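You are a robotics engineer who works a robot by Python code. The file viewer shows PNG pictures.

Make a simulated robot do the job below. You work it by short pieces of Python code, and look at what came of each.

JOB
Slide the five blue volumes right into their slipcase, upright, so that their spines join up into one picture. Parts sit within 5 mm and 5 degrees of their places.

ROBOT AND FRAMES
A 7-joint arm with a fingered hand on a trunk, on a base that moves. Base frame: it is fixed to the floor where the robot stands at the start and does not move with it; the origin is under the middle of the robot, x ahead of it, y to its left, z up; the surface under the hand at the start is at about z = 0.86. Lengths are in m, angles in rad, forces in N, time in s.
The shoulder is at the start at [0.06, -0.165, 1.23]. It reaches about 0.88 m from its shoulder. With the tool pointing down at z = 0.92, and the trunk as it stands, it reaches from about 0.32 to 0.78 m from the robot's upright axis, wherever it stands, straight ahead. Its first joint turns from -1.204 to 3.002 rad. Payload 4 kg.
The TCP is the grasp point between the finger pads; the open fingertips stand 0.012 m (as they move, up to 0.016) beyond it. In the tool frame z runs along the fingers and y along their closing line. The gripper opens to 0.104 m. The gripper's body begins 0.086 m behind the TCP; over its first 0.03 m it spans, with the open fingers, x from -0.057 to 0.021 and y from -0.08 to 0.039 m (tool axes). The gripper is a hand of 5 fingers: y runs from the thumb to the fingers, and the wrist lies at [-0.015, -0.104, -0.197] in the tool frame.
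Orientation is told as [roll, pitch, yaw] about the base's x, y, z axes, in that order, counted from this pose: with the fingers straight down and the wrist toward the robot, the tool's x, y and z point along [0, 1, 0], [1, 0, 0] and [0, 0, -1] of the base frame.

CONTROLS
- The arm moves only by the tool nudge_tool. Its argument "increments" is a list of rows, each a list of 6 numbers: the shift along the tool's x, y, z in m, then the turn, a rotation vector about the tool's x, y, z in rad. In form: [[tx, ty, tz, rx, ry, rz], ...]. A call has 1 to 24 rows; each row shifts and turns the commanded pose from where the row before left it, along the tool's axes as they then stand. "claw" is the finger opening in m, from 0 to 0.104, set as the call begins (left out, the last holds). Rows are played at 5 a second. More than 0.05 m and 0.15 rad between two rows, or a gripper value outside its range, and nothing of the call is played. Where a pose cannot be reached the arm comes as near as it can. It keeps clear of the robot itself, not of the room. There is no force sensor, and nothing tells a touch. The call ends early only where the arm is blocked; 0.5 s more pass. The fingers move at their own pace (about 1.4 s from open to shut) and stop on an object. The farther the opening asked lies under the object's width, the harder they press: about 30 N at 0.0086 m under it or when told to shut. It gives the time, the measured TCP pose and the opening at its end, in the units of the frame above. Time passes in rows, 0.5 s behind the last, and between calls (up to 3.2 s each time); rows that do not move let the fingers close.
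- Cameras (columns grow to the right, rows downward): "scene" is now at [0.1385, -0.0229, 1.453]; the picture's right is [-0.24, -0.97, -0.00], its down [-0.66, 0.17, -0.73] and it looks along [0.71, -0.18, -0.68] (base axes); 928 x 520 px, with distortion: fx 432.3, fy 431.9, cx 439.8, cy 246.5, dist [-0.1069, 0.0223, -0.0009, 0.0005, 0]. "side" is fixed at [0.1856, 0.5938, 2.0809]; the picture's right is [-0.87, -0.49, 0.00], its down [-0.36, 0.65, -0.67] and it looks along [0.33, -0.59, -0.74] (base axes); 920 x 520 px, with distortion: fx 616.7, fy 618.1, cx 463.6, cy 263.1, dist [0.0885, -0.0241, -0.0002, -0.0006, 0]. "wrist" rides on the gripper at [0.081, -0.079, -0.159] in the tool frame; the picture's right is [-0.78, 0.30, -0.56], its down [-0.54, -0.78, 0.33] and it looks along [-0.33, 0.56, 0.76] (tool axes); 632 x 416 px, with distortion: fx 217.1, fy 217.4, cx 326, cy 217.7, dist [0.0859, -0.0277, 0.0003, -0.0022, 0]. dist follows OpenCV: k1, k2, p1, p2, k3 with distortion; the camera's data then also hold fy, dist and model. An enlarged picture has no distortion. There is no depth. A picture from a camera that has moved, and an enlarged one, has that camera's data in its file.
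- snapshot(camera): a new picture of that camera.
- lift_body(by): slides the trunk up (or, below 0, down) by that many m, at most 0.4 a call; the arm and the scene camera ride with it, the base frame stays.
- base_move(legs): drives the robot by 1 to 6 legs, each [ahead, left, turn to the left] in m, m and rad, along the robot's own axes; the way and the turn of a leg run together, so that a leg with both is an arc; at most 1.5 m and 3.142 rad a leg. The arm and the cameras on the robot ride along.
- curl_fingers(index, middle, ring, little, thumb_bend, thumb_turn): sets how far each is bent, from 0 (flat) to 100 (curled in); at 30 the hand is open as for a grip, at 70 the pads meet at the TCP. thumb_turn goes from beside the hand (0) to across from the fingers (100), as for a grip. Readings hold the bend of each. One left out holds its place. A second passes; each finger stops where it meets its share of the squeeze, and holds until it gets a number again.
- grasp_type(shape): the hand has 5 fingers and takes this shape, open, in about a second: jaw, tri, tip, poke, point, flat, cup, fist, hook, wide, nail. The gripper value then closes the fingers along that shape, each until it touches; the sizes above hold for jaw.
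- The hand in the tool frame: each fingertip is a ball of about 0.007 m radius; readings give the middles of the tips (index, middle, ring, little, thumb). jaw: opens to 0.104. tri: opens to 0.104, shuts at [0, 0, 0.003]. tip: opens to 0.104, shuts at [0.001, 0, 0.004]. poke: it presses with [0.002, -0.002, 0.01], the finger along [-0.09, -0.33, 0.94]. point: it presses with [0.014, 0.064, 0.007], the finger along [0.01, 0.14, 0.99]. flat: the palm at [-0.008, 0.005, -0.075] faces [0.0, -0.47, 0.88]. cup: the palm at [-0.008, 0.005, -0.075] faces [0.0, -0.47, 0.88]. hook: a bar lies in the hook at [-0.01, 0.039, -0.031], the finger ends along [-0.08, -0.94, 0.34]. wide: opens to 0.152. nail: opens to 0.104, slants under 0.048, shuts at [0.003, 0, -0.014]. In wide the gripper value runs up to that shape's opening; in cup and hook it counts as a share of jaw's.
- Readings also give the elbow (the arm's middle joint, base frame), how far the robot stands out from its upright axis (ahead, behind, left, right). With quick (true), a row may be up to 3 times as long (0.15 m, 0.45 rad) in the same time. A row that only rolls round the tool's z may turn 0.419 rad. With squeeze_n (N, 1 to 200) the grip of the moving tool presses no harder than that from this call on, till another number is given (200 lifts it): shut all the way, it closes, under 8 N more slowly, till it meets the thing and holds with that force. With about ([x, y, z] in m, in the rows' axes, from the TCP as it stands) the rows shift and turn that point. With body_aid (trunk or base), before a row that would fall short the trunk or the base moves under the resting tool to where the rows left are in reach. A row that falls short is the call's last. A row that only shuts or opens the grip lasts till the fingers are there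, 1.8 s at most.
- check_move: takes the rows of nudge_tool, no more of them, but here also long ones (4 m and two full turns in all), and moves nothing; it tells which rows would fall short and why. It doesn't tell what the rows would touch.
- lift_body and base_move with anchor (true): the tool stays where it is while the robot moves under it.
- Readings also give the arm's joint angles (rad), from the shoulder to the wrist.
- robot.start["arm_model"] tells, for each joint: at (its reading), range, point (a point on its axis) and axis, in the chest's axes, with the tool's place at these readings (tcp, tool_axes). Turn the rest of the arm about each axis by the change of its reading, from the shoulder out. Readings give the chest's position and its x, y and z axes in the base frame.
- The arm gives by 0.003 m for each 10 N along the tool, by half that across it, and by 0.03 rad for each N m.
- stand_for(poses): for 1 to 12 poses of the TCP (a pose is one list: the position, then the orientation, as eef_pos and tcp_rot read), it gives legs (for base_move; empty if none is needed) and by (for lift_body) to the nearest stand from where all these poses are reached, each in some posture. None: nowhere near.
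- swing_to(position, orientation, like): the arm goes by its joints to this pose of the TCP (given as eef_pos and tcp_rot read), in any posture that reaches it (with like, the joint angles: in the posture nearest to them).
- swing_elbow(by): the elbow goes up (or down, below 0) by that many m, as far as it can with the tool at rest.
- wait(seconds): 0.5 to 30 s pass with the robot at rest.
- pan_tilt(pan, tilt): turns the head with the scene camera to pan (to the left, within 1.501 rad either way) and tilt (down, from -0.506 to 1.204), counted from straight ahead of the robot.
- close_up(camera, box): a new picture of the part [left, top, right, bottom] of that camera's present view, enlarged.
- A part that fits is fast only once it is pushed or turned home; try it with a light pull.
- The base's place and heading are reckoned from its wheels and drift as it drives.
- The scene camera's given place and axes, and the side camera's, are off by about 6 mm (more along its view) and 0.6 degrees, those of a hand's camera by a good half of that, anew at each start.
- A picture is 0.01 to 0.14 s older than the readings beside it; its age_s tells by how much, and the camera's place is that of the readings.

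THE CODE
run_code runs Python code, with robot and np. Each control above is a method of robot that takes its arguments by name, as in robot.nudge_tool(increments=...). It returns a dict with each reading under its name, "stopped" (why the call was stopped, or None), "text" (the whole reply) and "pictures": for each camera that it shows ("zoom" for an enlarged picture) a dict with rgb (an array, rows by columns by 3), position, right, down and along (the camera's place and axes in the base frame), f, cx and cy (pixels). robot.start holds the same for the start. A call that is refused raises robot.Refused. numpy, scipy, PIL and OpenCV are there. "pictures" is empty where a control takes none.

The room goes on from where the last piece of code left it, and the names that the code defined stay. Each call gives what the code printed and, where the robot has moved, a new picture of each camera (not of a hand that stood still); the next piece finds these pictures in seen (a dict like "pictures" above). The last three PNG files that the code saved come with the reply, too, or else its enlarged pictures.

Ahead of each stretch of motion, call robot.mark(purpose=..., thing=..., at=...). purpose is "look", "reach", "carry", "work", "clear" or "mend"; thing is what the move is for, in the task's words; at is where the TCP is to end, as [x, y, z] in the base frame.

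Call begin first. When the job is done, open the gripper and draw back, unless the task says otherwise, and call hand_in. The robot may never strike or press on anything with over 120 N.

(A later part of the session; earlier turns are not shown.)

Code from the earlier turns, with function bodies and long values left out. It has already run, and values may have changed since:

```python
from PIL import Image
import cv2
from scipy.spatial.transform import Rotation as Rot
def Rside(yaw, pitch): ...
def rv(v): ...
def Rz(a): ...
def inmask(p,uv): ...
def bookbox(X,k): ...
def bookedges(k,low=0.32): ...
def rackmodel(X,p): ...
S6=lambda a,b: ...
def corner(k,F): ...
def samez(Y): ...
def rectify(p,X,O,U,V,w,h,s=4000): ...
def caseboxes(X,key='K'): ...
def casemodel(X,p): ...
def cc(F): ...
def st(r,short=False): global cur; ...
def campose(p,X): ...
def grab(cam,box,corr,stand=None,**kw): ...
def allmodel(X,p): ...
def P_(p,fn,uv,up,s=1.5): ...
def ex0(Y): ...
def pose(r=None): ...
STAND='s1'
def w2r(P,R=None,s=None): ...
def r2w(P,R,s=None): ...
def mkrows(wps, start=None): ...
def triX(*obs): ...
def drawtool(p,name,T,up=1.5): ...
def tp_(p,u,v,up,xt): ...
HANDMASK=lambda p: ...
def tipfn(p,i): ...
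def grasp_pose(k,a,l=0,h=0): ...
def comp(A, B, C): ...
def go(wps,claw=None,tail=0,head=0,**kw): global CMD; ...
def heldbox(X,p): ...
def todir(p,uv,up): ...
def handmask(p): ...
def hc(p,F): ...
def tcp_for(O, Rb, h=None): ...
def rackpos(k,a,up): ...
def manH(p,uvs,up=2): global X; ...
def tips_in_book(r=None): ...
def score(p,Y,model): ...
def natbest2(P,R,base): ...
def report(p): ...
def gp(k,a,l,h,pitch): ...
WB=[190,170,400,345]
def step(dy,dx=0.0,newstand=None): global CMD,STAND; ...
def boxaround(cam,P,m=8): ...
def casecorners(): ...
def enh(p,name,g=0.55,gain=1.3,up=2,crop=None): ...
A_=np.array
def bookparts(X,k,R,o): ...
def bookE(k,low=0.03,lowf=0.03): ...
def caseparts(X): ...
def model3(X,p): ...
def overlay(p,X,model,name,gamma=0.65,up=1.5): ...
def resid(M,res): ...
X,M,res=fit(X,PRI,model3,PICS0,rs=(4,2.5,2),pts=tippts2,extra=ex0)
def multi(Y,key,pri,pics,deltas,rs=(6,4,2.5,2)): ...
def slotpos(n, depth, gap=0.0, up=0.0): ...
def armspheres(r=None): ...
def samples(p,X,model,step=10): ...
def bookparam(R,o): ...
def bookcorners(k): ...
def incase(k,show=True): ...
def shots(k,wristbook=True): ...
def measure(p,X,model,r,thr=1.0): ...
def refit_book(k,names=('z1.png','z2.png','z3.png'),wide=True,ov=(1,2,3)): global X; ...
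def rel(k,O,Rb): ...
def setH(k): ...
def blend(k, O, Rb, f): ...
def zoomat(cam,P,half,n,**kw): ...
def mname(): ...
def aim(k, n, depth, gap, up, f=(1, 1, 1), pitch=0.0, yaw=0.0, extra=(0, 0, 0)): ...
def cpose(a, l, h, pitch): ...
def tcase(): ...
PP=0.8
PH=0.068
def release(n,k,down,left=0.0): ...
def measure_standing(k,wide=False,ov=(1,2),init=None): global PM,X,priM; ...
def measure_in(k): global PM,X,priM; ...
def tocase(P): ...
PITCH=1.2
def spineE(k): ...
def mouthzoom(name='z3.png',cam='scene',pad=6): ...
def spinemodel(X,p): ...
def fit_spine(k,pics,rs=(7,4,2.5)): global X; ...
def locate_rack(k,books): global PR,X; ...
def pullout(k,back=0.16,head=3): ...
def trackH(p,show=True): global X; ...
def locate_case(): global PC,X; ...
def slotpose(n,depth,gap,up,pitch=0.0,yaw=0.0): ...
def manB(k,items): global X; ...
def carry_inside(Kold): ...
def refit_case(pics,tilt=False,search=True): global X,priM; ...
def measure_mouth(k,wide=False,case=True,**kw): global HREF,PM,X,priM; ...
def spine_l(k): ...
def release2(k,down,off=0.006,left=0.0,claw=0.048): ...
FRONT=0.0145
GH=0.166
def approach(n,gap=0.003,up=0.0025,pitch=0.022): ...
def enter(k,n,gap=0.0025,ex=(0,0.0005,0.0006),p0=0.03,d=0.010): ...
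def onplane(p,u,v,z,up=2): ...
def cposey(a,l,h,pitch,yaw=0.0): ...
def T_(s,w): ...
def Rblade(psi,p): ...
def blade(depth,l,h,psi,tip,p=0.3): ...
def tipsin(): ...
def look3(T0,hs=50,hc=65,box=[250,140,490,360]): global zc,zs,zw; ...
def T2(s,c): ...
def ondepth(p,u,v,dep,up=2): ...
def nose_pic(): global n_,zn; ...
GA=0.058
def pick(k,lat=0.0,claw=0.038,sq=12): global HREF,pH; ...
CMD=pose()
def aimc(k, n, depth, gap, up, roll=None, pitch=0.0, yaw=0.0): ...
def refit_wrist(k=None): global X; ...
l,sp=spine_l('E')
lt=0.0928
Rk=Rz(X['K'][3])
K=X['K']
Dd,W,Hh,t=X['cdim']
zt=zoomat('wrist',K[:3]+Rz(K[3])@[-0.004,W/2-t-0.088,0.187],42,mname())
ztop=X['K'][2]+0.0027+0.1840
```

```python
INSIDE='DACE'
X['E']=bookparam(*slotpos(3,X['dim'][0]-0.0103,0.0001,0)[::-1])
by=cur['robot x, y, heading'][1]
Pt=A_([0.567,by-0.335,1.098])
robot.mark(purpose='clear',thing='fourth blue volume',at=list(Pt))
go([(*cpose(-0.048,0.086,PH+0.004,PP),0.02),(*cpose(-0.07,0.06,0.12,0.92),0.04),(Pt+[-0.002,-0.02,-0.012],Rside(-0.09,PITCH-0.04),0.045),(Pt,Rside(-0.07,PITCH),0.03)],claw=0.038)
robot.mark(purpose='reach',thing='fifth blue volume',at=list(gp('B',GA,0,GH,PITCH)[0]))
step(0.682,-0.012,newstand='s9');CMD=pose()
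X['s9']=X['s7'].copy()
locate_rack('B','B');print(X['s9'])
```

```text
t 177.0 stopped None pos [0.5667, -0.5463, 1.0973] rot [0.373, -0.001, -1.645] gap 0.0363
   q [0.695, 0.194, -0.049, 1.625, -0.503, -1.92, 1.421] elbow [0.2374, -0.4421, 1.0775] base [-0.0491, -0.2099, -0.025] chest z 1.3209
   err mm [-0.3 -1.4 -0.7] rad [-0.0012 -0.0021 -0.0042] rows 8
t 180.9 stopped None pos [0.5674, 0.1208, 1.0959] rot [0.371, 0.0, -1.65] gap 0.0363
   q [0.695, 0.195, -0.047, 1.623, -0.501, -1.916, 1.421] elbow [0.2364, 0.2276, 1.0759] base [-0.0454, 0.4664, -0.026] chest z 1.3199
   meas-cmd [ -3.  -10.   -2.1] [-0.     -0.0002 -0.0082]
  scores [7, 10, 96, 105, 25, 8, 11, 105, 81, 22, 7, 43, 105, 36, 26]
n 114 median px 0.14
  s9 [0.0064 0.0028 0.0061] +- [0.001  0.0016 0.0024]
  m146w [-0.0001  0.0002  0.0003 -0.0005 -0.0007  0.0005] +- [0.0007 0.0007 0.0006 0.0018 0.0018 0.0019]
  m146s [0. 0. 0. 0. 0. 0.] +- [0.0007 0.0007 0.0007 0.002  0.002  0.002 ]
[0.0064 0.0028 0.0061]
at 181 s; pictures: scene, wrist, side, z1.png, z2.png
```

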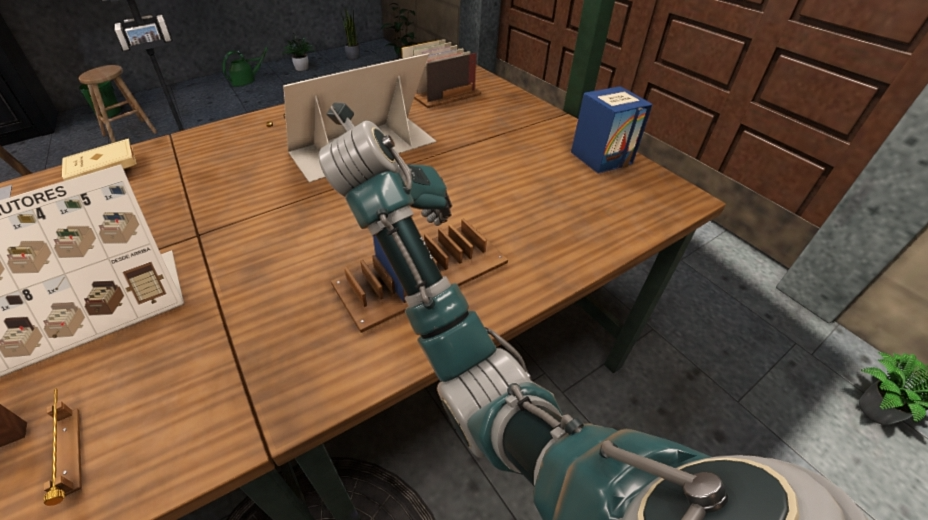

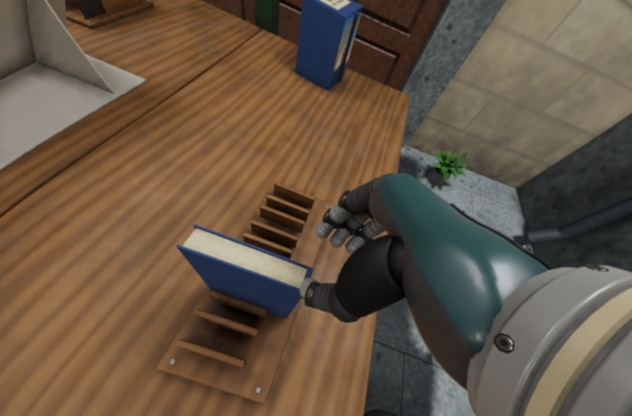

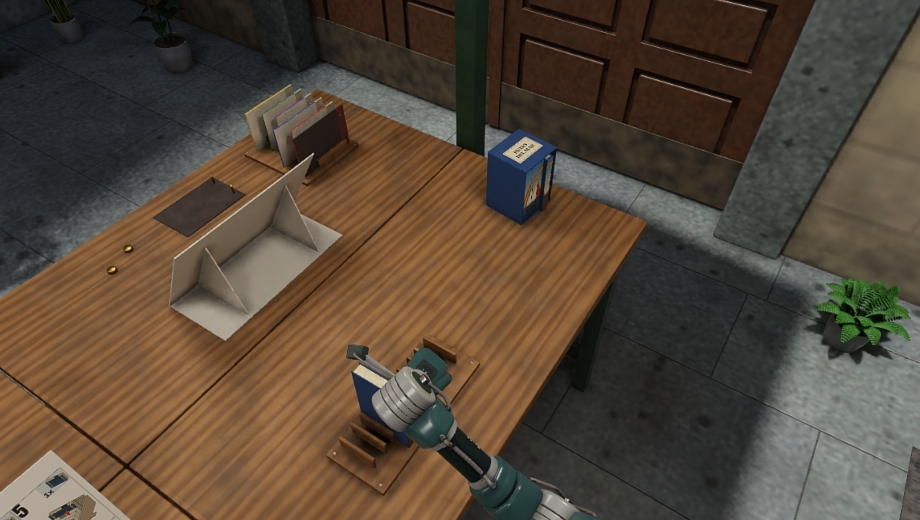

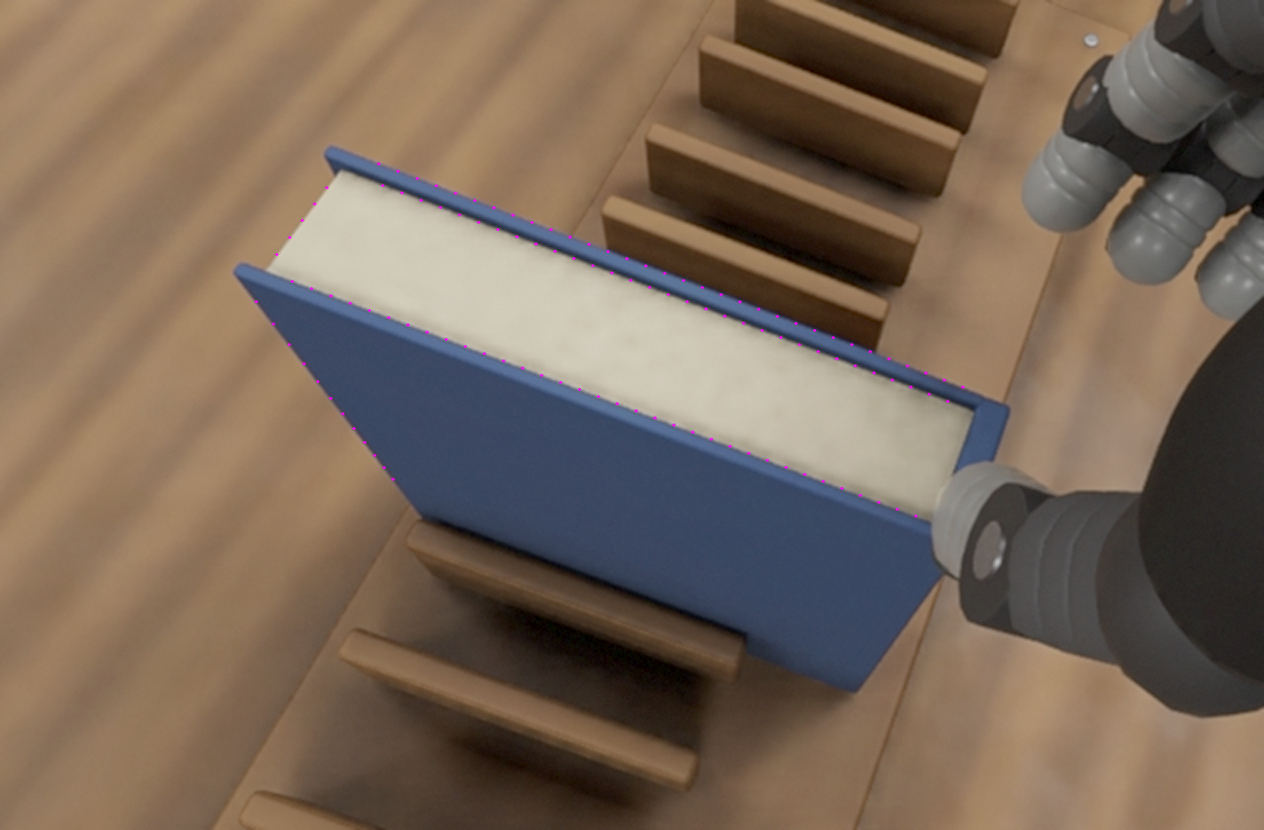

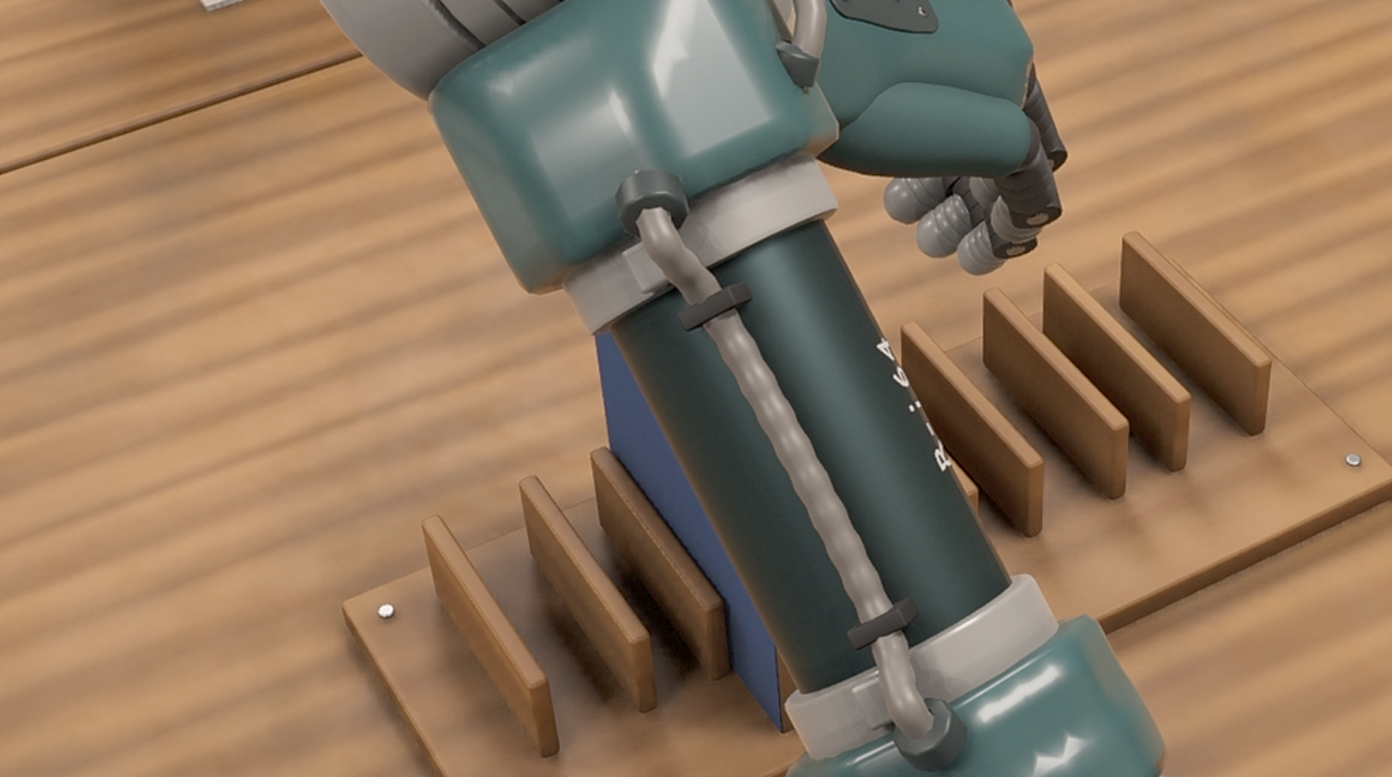

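```python
GA=0.057
robot.mark(purpose='reach',thing='fifth blue volume',at=list(gp('B',GA,0,GH,PITCH)[0]))
pick('B',lat=-0.001)
assert 0.015<cur['finger_gap']<0.026
robot.mark(purpose='carry',thing='fifth blue volume',at=list(CMD[0]+Rz(X['B'][3])@[-0.14,0,0.028]))
pullout('B',back=0.14,head=0)
```

```text
t 183.3 stopped None pos [0.6236, 0.1249, 1.0399] rot [0.371, -0.003, -1.642] gap 0.0363
   q [0.747, 0.15, -0.054, 1.319, -0.51, -1.696, 1.541] elbow [0.2506, 0.2445, 1.0865] base [-0.0453, 0.4667, -0.026] chest z 1.3224
   err mm [-1.1  0.8  1.6] rad [-0.003   0.     -0.0062] rows 7
t 184.8 stopped None pos [0.6235, 0.1252, 1.04] rot [0.37, -0.002, -1.64] gap 0.0199
   q [0.747, 0.15, -0.056, 1.321, -0.51, -1.695, 1.539] elbow [0.2506, 0.2445, 1.0865] base [-0.0453, 0.4667, -0.026] chest z 1.3224
   err mm [-1.2  1.1  1.7] rad [-0.0019  0.0009 -0.0042] rows 3
[[0.0056, 0.0162, 0.0041], [-0.0113, 0.017, 0.0036], [-0.028, 0.0163, 0.0], [-0.0418, 0.0144, -0.0122], [-0.0003, -0.02, 0.0027]] [63.0, 63.0, 63.0, 65.0, 61.0, 100.0]
H [ 0.0558  0.      0.1677  0.0022 -0.0008  0.0042]
t 187.2 stopped None pos [0.4843, 0.1327, 1.0688] rot [0.371, -0.004, -1.642] gap 0.0185
   q [0.449, 0.209, -0.024, 1.95, -0.504, -2.0, 1.396] elbow [0.1672, 0.2245, 1.0305] base [-0.0453, 0.4667, -0.026] chest z 1.3212
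   err mm [-0.6  0.3  2.5] rad [-0.004   0.0001 -0.0062] rows 9
[[0.0071, 0.0171, 0.0049], [-0.0113, 0.017, 0.0036], [-0.0272, 0.016, 0.0007], [-0.0435, 0.0146, -0.0112], [-0.0003, -0.02, 0.0027]] [62.0, 63.0, 64.0, 66.0, 61.0, 100.0]
  scores [24, 72, 93, 93, 32, 34, 50, 93, 51, 51, 74, 89, 29, 33, 33, 32, 26, 51, 51, 28, 33, 51, 51, 50, 50]
n 103 median px 0.14
  H [ 0.0541 -0.0023  0.1693  0.0164  0.0204 -0.0437] +- [0.0004 0.0004 0.0008 0.0018 0.0037 0.0029]
bottom [[0.4317, 0.1361, 0.9005], [0.4346, 0.1619, 0.9008], [0.5543, 0.1227, 0.898], [0.5571, 0.1485, 0.8983]] rpy [ 0.0119  0.0204 -0.1087]
top fore [[0.5578 0.1202 1.0824]]
at 187 s; pictures: scene, wrist, side, z1.png
```

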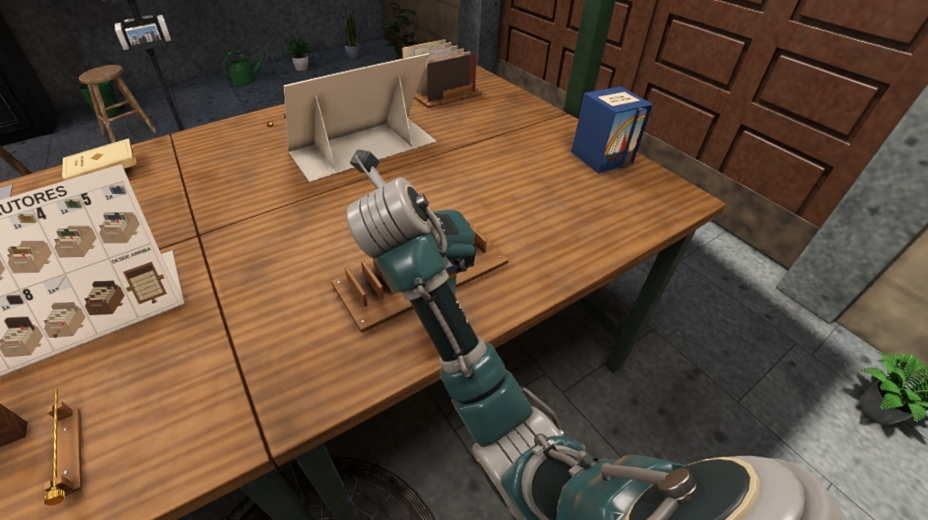

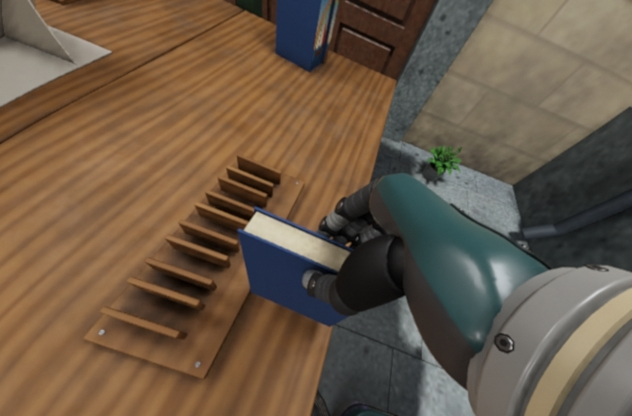

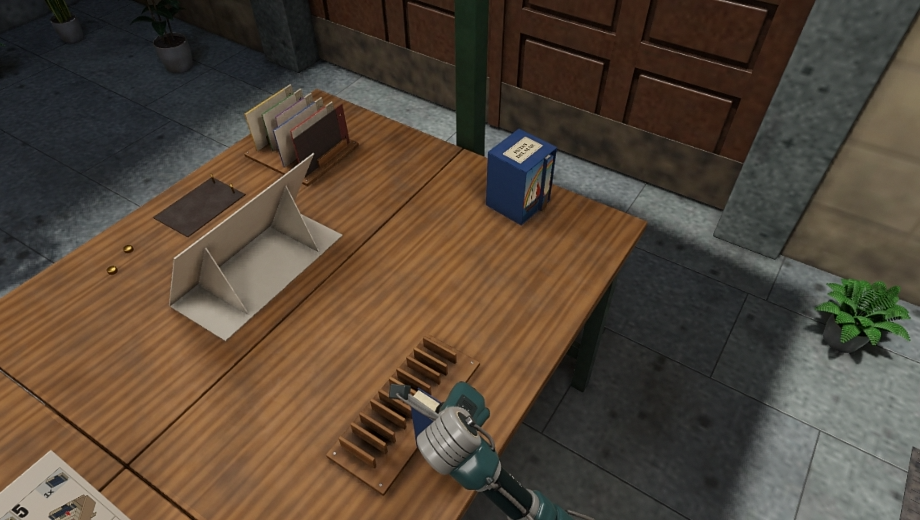

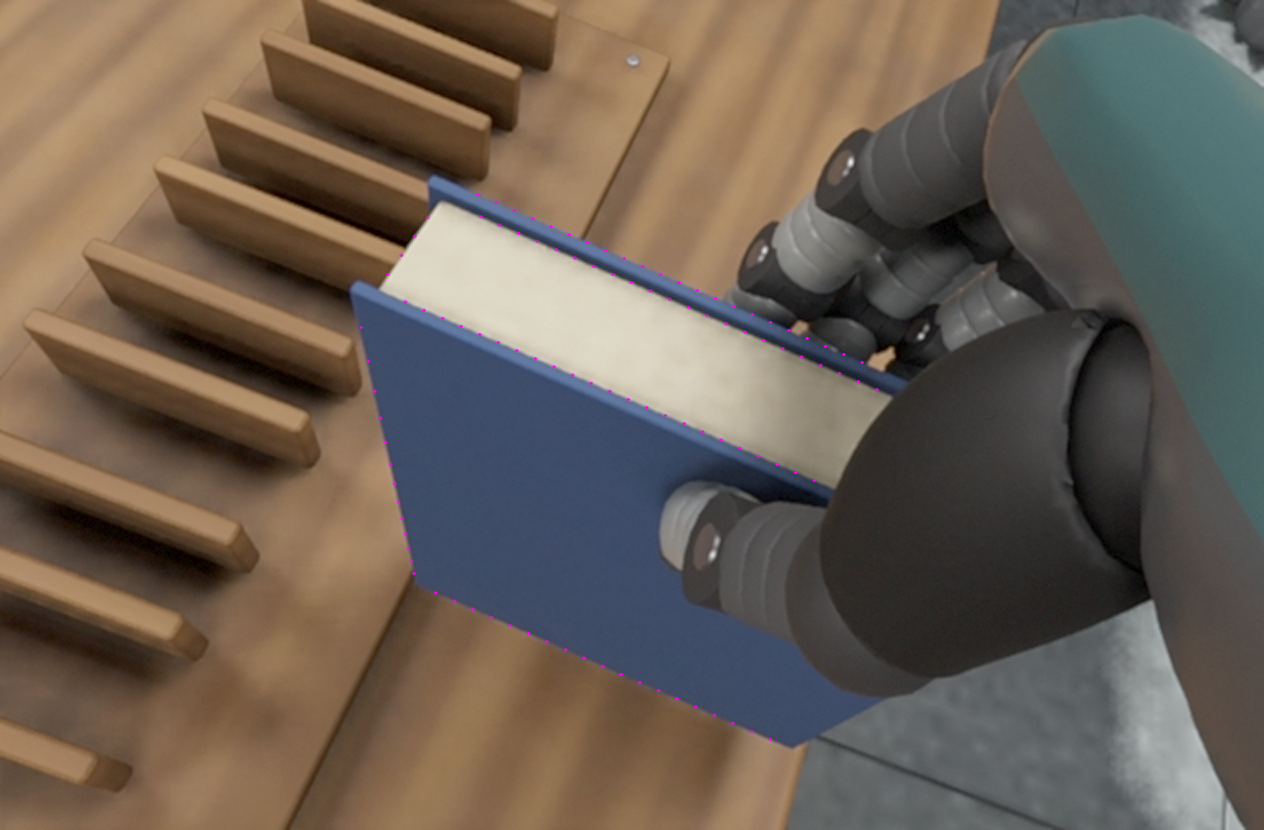

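```python
HREF=X['H'].copy()
robot.mark(purpose='carry',thing='fifth blue volume',at=list(CMD[0]+[0,-0.70,0]))
step(-0.705,0.012,newstand='s10');CMD=pose()
X['s10']=X['s8'].copy()
locate_case();print(X['s10'])
wq=handmask(grab('wrist',WB,['cw'],STAND,held=1));trackH(wq);report(wq);overlay(wq,X,model3,'z1.png',up=2)
print(cur['fingertips'])
```

```text
t 192.0 stopped None pos [0.4819, -0.5741, 1.0665] rot [0.369, -0.003, -1.643] gap 0.0171
   q [0.449, 0.208, -0.028, 1.948, -0.506, -2.002, 1.398] elbow [0.1642, -0.4793, 1.0282] base [-0.0507, -0.2362, -0.027] chest z 1.3198
   meas-cmd [ 2.7 -3.   0.2] [-0.0029  0.002  -0.0062]
  scores [74, 134, 134, 65, 73, 135, 135, 65, 36, 136, 135, 67, 29, 95, 95, 45, 45, 58, 33, 38]
n 191 median px 0.24
  s10 [ 0.0005 -0.0044  0.0048] +- [0.0017 0.0018 0.0026]
  m147w [-0.0001  0.0002  0.0004  0.0008 -0.0013  0.001 ] +- [0.0007 0.0006 0.0005 0.0013 0.0014 0.0017]
  m147s [0. 0. 0. 0. 0. 0.] +- [0.0007 0.0007 0.0007 0.002  0.002  0.002 ]
[ 0.0005 -0.0044  0.0048]
  scores [90, 90, 90, 90, 90, 90, 90, 90, 37, 75, 75, 76, 17, 28, 36, 74, 23, 28, 43, 90, 24, 29, 31, 90, 90]
n 102 median px 0.13
  H [ 0.0547 -0.0026  0.1677  0.0115  0.026  -0.0294] +- [0.0004 0.0004 0.0008 0.0018 0.0042 0.003 ]
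bottom [[0.4251, -0.5794, 0.9003], [0.4276, -0.5536, 0.9005], [0.5478, -0.5913, 0.8969], [0.5503, -0.5655, 0.8971]] rpy [ 0.0081  0.0279 -0.0968]
[[0.0071, 0.0171, 0.0049], [-0.0113, 0.017, 0.0036], [-0.0272, 0.016, 0.0007], [-0.0435, 0.0146, -0.0112], [-0.0003, -0.02, 0.0027]]
at 192 s; pictures: scene, wrist, side, z2.png, z3.png, z1.png
```

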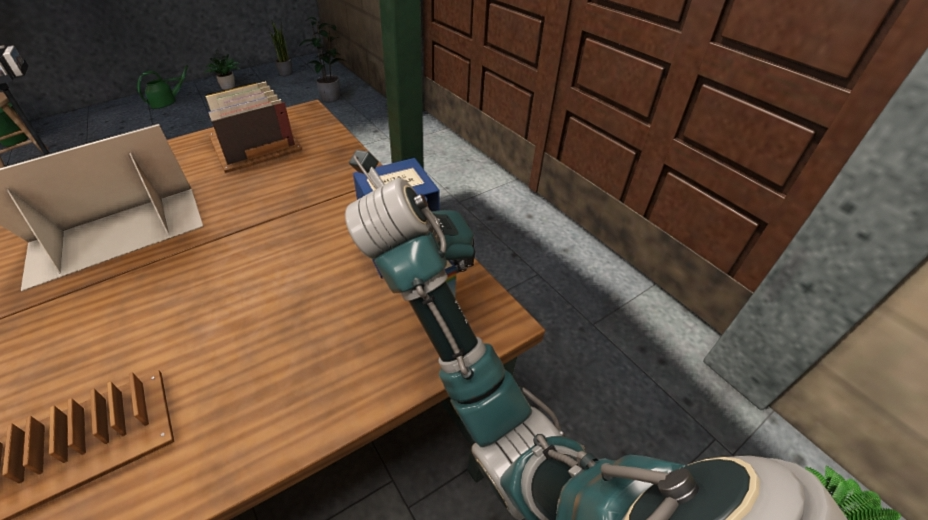

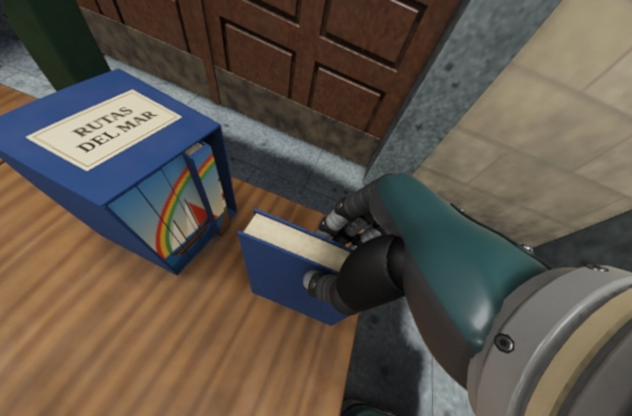

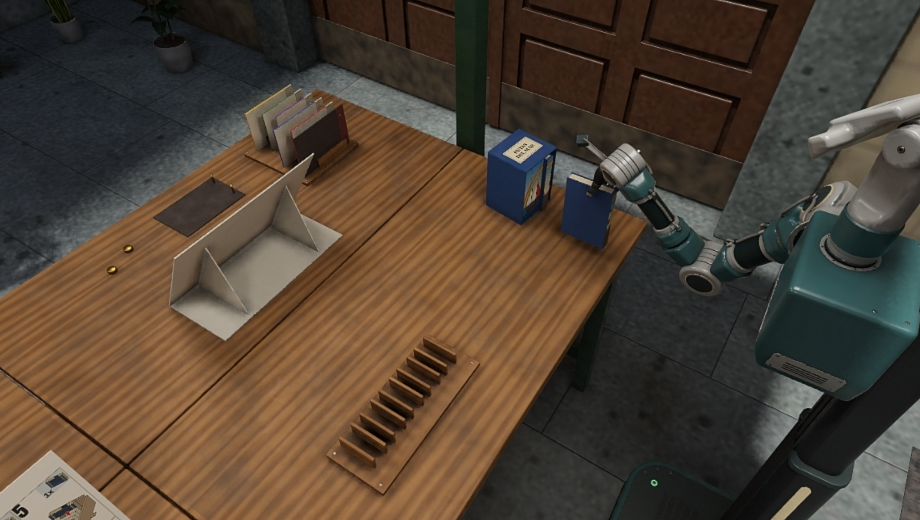

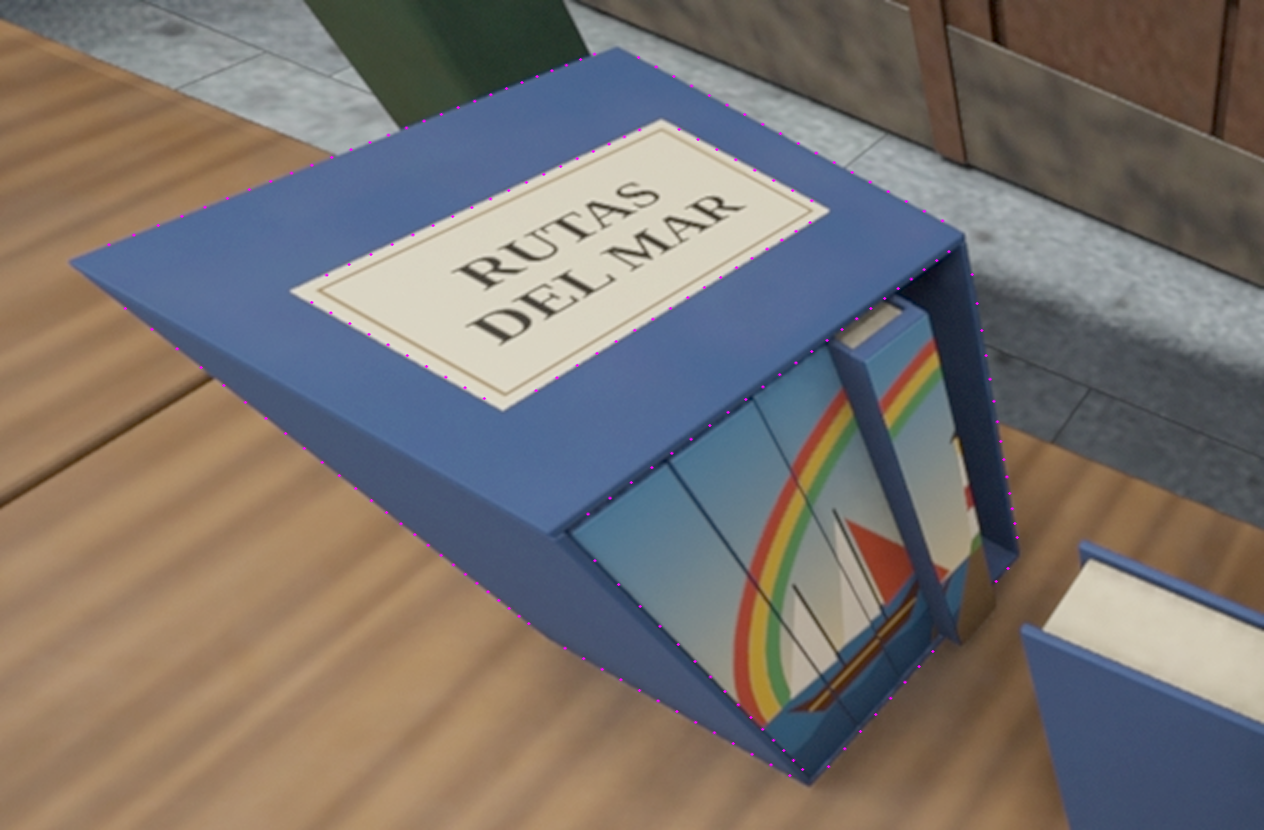

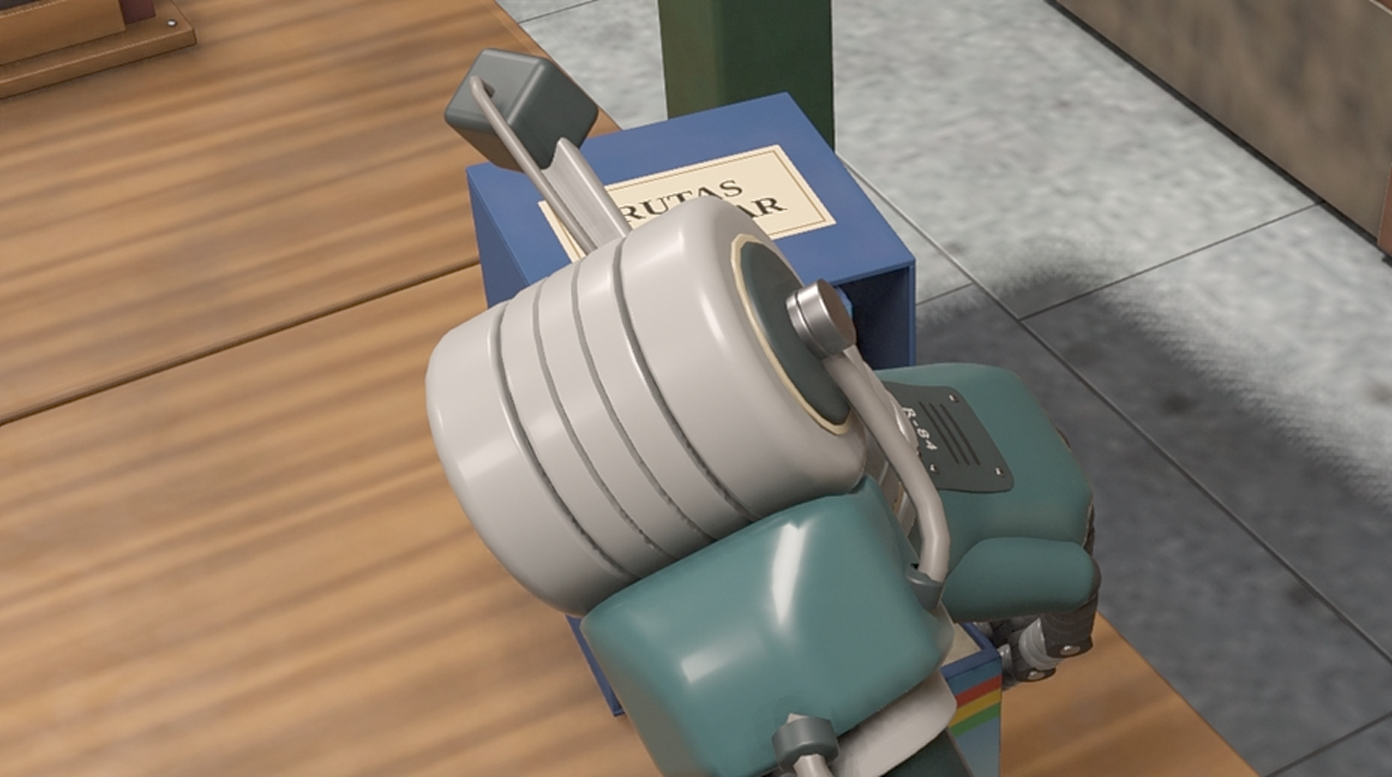

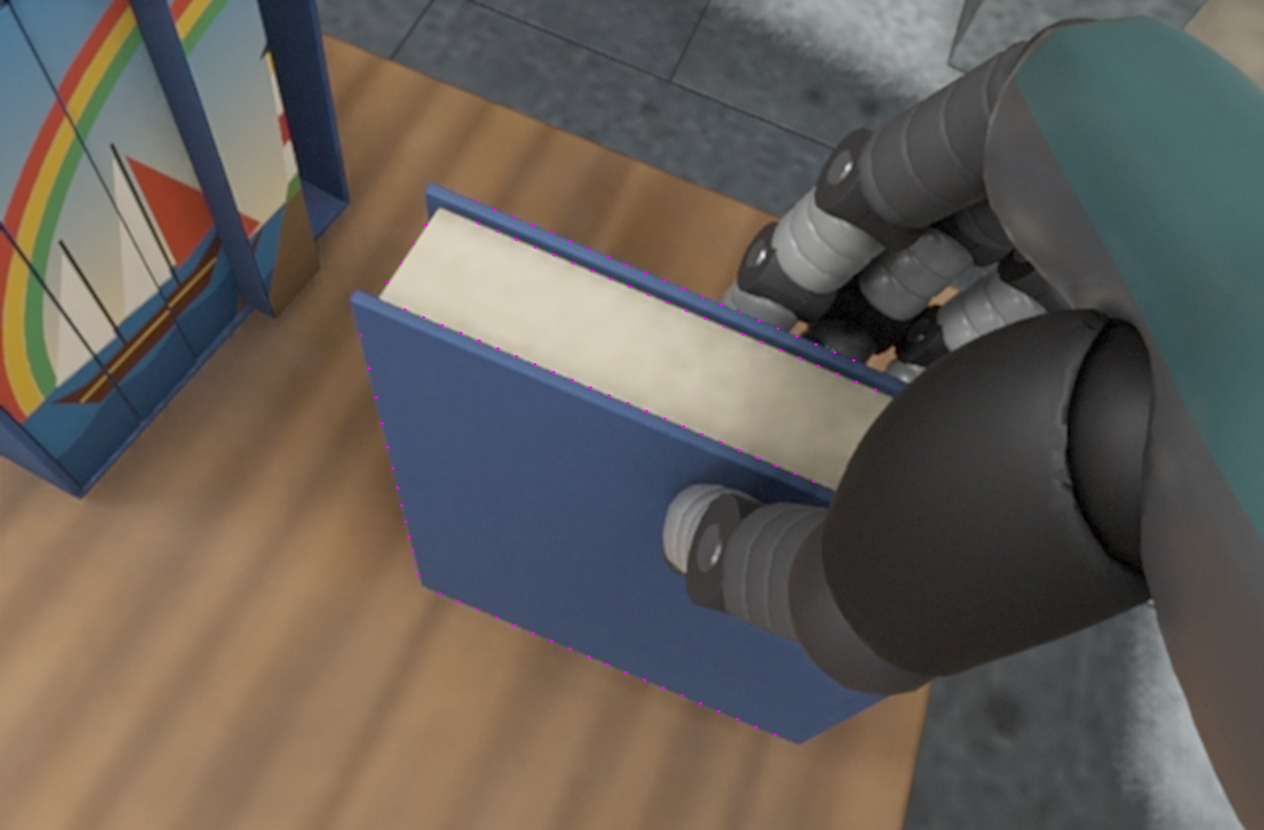

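```python
HREF=X['H'].copy()
robot.mark(purpose='carry',thing='fifth blue volume',at=list(tcp_for(*slotpose(4,0.044,0.001,0.001,0.0))[0]))
go([(*tcp_for(*slotpose(4,-0.042,-0.007,0.014,0.02)),0.033),(*tcp_for(*slotpose(4,-0.024,0.004,0.007,0.022)),0.012),(*tcp_for(*slotpose(4,-0.010,0.0042,0.003,0.022)),0.006)],tail=1)
print(cur['fingertips'])
M,res=measure_mouth('B',wide=True,ov=(1,2))
```

```text
t 194.3 stopped None pos [0.5627, -0.6716, 1.0362] rot [0.379, -0.009, -1.742] gap 0.0172
   q [0.621, 0.281, 0.068, 1.471, -0.459, -1.712, 1.496] elbow [0.2074, -0.5072, 1.069] base [-0.0507, -0.2358, -0.027] chest z 1.3207
   err mm [-0.3  2.7  1.5] rad [ 0.0015 -0.0047  0.0018] rows 10
[[0.0071, 0.0171, 0.0049], [-0.0113, 0.017, 0.0036], [-0.0271, 0.0157, -0.0008], [-0.0421, 0.0144, -0.0114], [-0.0003, -0.02, 0.0027]]
  scores [85, 44, 48, 93, 87, 93, 68, 88, 88, 32, 39, 76, 43, 32, 36]
  scores [312, 312, 312, 312, 312, 312, 312, 312, 312]
case moved from start (mm,mm,mm,rad..) [ 1.6942 18.1805 -0.     -0.1158  0.0001  0.    ] wrist corr [-0.0003  0.0007  0.0004 -0.0005  0.0013  0.0024]
  scores [364, 364, 328, 364, 364, 364, 364]
n 736 median px 0.17
  m148w [-0.0004  0.0008  0.0003 -0.0012  0.0009  0.0025] +- [0.0002 0.0003 0.0002 0.0015 0.0014 0.0012]
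  m148s [-0.0008  0.     -0.     -0.0002  0.0008 -0.0001] +- [0.0008 0.0009 0.001  0.001  0.0009 0.0016]
  m148d [ 0.0001 -0.      0.     -0.     -0.0001  0.0001] +- [0.0001 0.0001 0.0001 0.     0.     0.    ]
  B [ 0.5074 -0.6564  0.8687 -0.2114  0.0164  0.0406] +- [0.0003 0.0004 0.0004 0.0024 0.0017 0.0023]
B depth fore bot/top -13.6 -6.2 | spine out bot/top 136.8 129.3
   left face from left wall: fore bot/top 104.4 107.6 spine bot/top 102.7 105.9
   floor gap fore/spine 1.1 6.1 ; ceiling gap fore 1.6 ; yaw -0.0141 roll 0.0164 pitch 0.0406
H [ 0.0543 -0.0014  0.1699  0.0262  0.0487 -0.045 ]
at 194 s; pictures: scene, wrist, side, z1.png, z2.png
```

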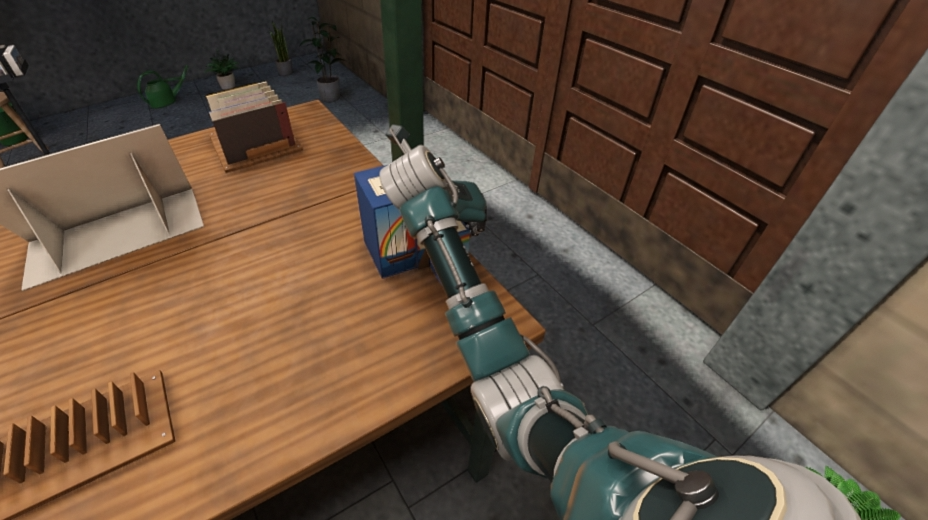

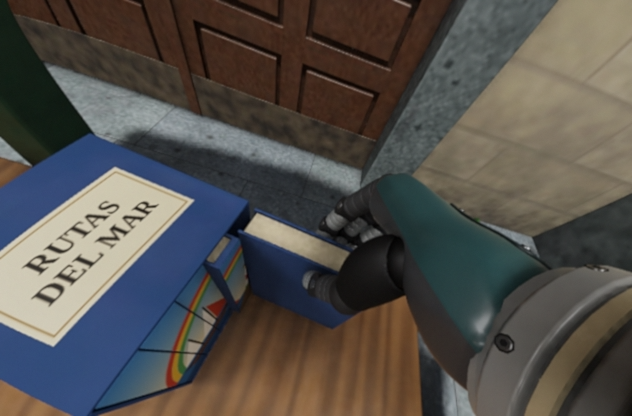

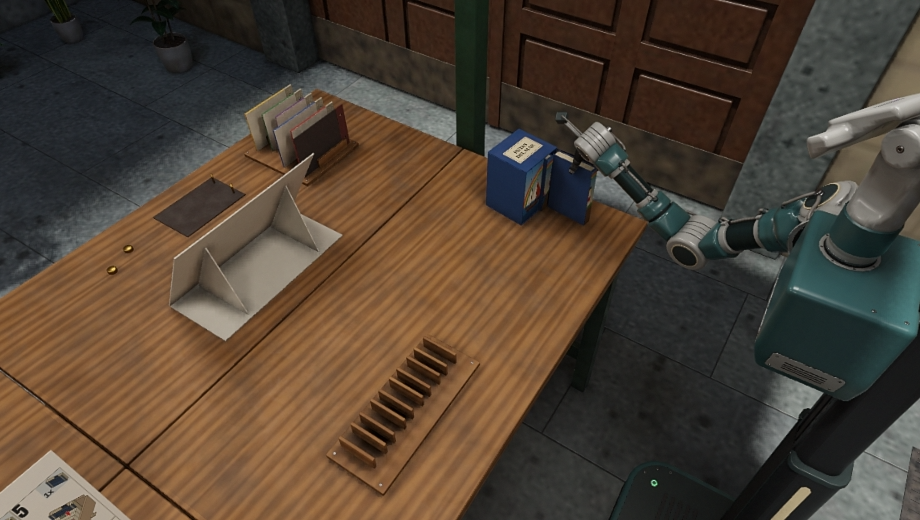

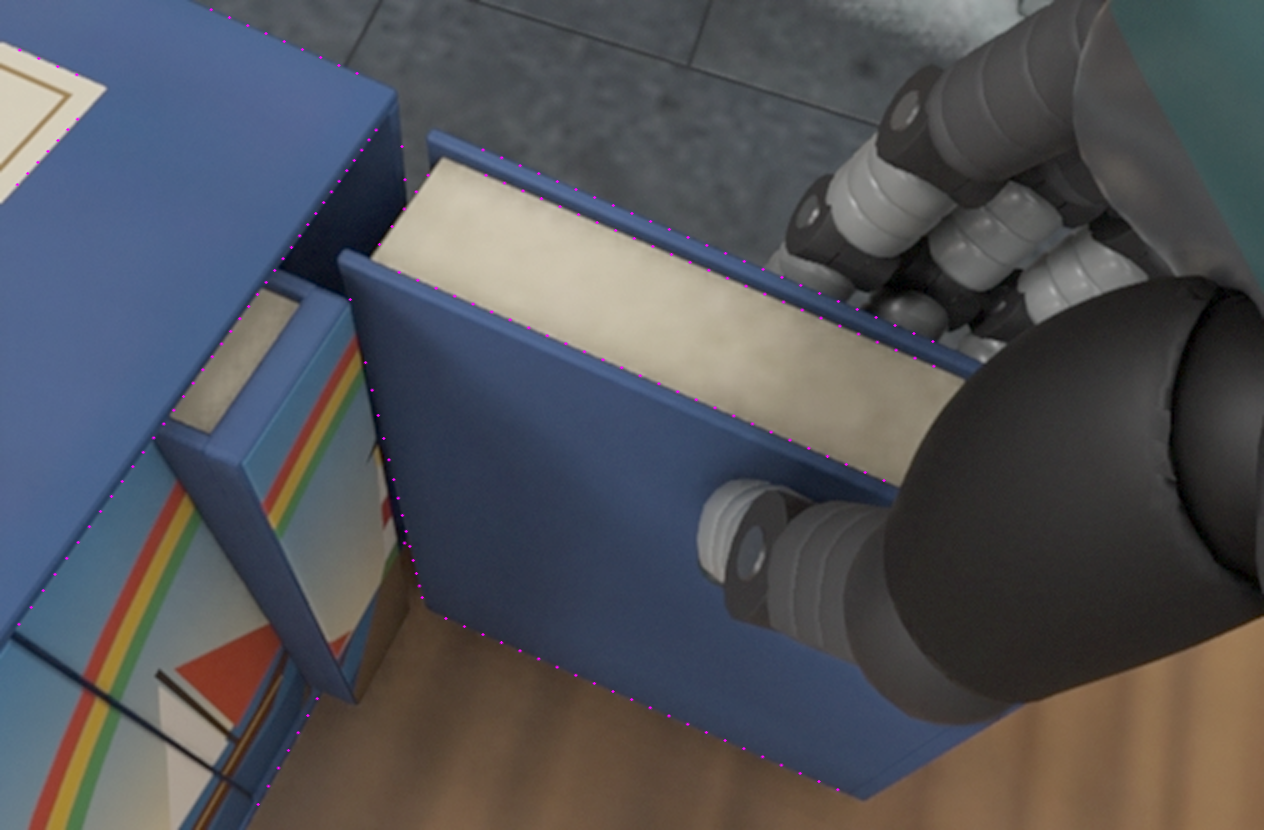

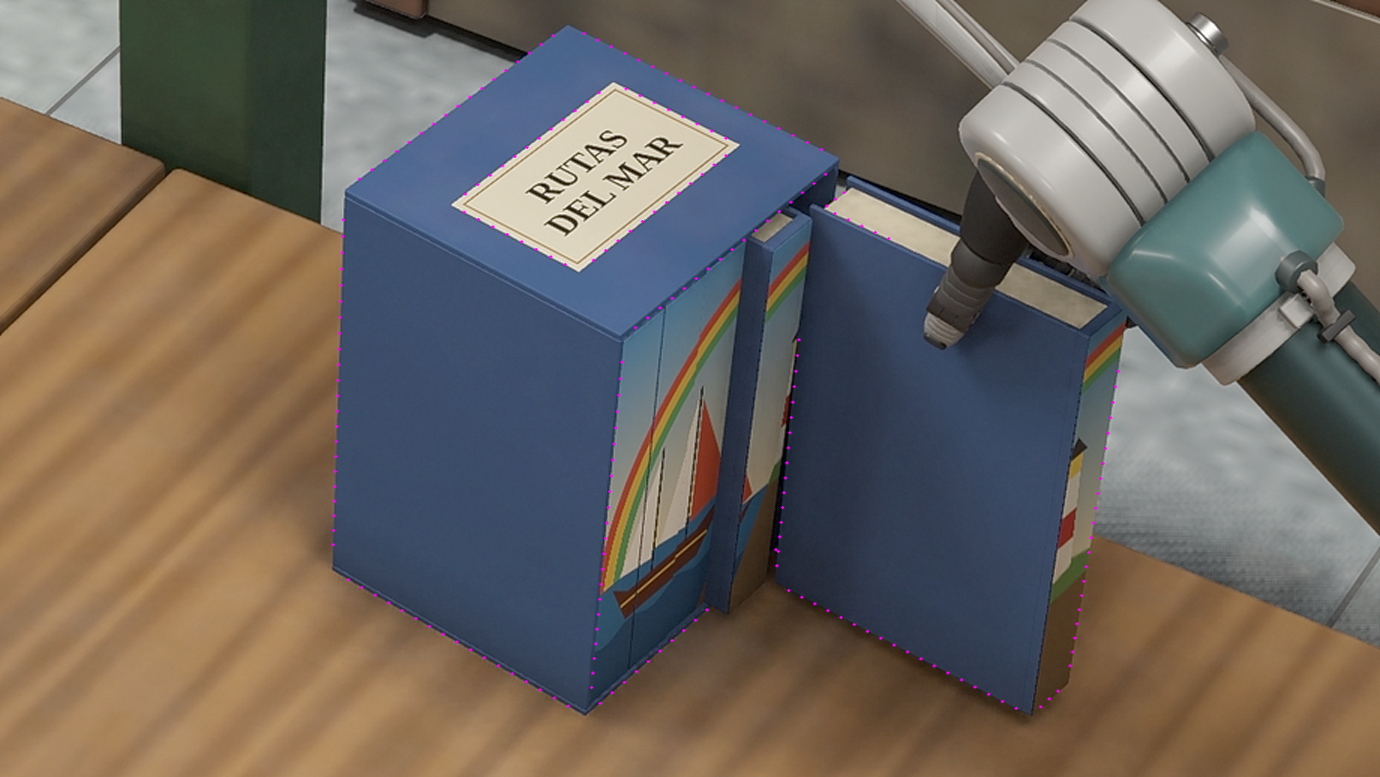

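```python
def aimc(k,n,depth,gap,up,roll=None,pitch=0.0,yaw=0.0,keep=1.0):
    b=bookbox(X,k);O,Rb=slotpos(n,depth,gap,up);m=A_([X['dim'][0],0,0])
    w=Rot.from_matrix(Rb.T@b[0]).as_rotvec();Rn=Rb@rv([w[0] if roll is None else roll,pitch,yaw]);On=O+Rb@m-Rn@m
    P,R=r2w(*CMD);Pm,Rm=r2w(*pose());P=Pm+keep*(P-Pm);dR=Rn@b[0].T
    return w2r(On+dR@(P-b[1]),dR@R)
go([(*aimc('B',4,-0.012,0.0024,0.0012,0.004,0.03,-0.005,0.5),0.002),(*aimc('B',4,-0.007,0.0014,0.0012,0.002,0.022,0.0,0.4),0.003)])
M,res=measure_mouth('B',wide=True,ov=(1,2))
```

```text
t 195.4 stopped None pos [0.5668, -0.6708, 1.035] rot [0.393, -0.025, -1.731] gap 0.0182
   q [0.614, 0.278, 0.058, 1.471, -0.468, -1.689, 1.501] elbow [0.2058, -0.5031, 1.0652] base [-0.0507, -0.2357, -0.027] chest z 1.3207
   err mm [0.3 1.7 0.4] rad [ 0.0014 -0.0006 -0.0012] rows 3
  scores [37, 34, 37, 91, 84, 60, 91, 91, 84, 43, 91, 90, 31, 36, 35]
  scores [344, 341, 343, 344, 343, 342, 342, 341, 341]
case moved from start (mm,mm,mm,rad..) [ 1.6935 18.1951 -0.     -0.1155  0.0001  0.    ] wrist corr [-0.0008 -0.0001  0.0001  0.0016 -0.0005  0.0011]
  scores [356, 356, 356, 356, 356, 356, 356]
n 706 median px 0.15
  m149w [-0.0009  0.     -0.0001  0.001  -0.0012  0.0011] +- [0.0002 0.0003 0.0002 0.0014 0.0015 0.0012]
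  m149s [-0.0007  0.     -0.     -0.0002  0.0008 -0.0001] +- [0.0009 0.0009 0.001  0.001  0.0009 0.0017]
  m149d [ 0.0001 -0.      0.     -0.     -0.0001  0.0001] +- [0.0001 0.0001 0.0001 0.     0.     0.    ]
  B [ 0.5113 -0.6592  0.8673 -0.2106 -0.0089  0.0297] +- [0.0003 0.0004 0.0004 0.0026 0.0016 0.0026]
B depth fore bot/top -9.3 -3.8 | spine out bot/top 132.5 127.0
   left face from left wall: fore bot/top 106.4 104.8 spine bot/top 104.7 103.1
   floor gap fore/spine 1.0 4.7 ; ceiling gap fore 1.6 ; yaw -0.0136 roll -0.0089 pitch 0.0297
H [ 0.0557 -0.0021  0.1695  0.0163  0.0528 -0.055 ]
at 195 s; pictures: scene, wrist, side, z1.png, z2.png
```

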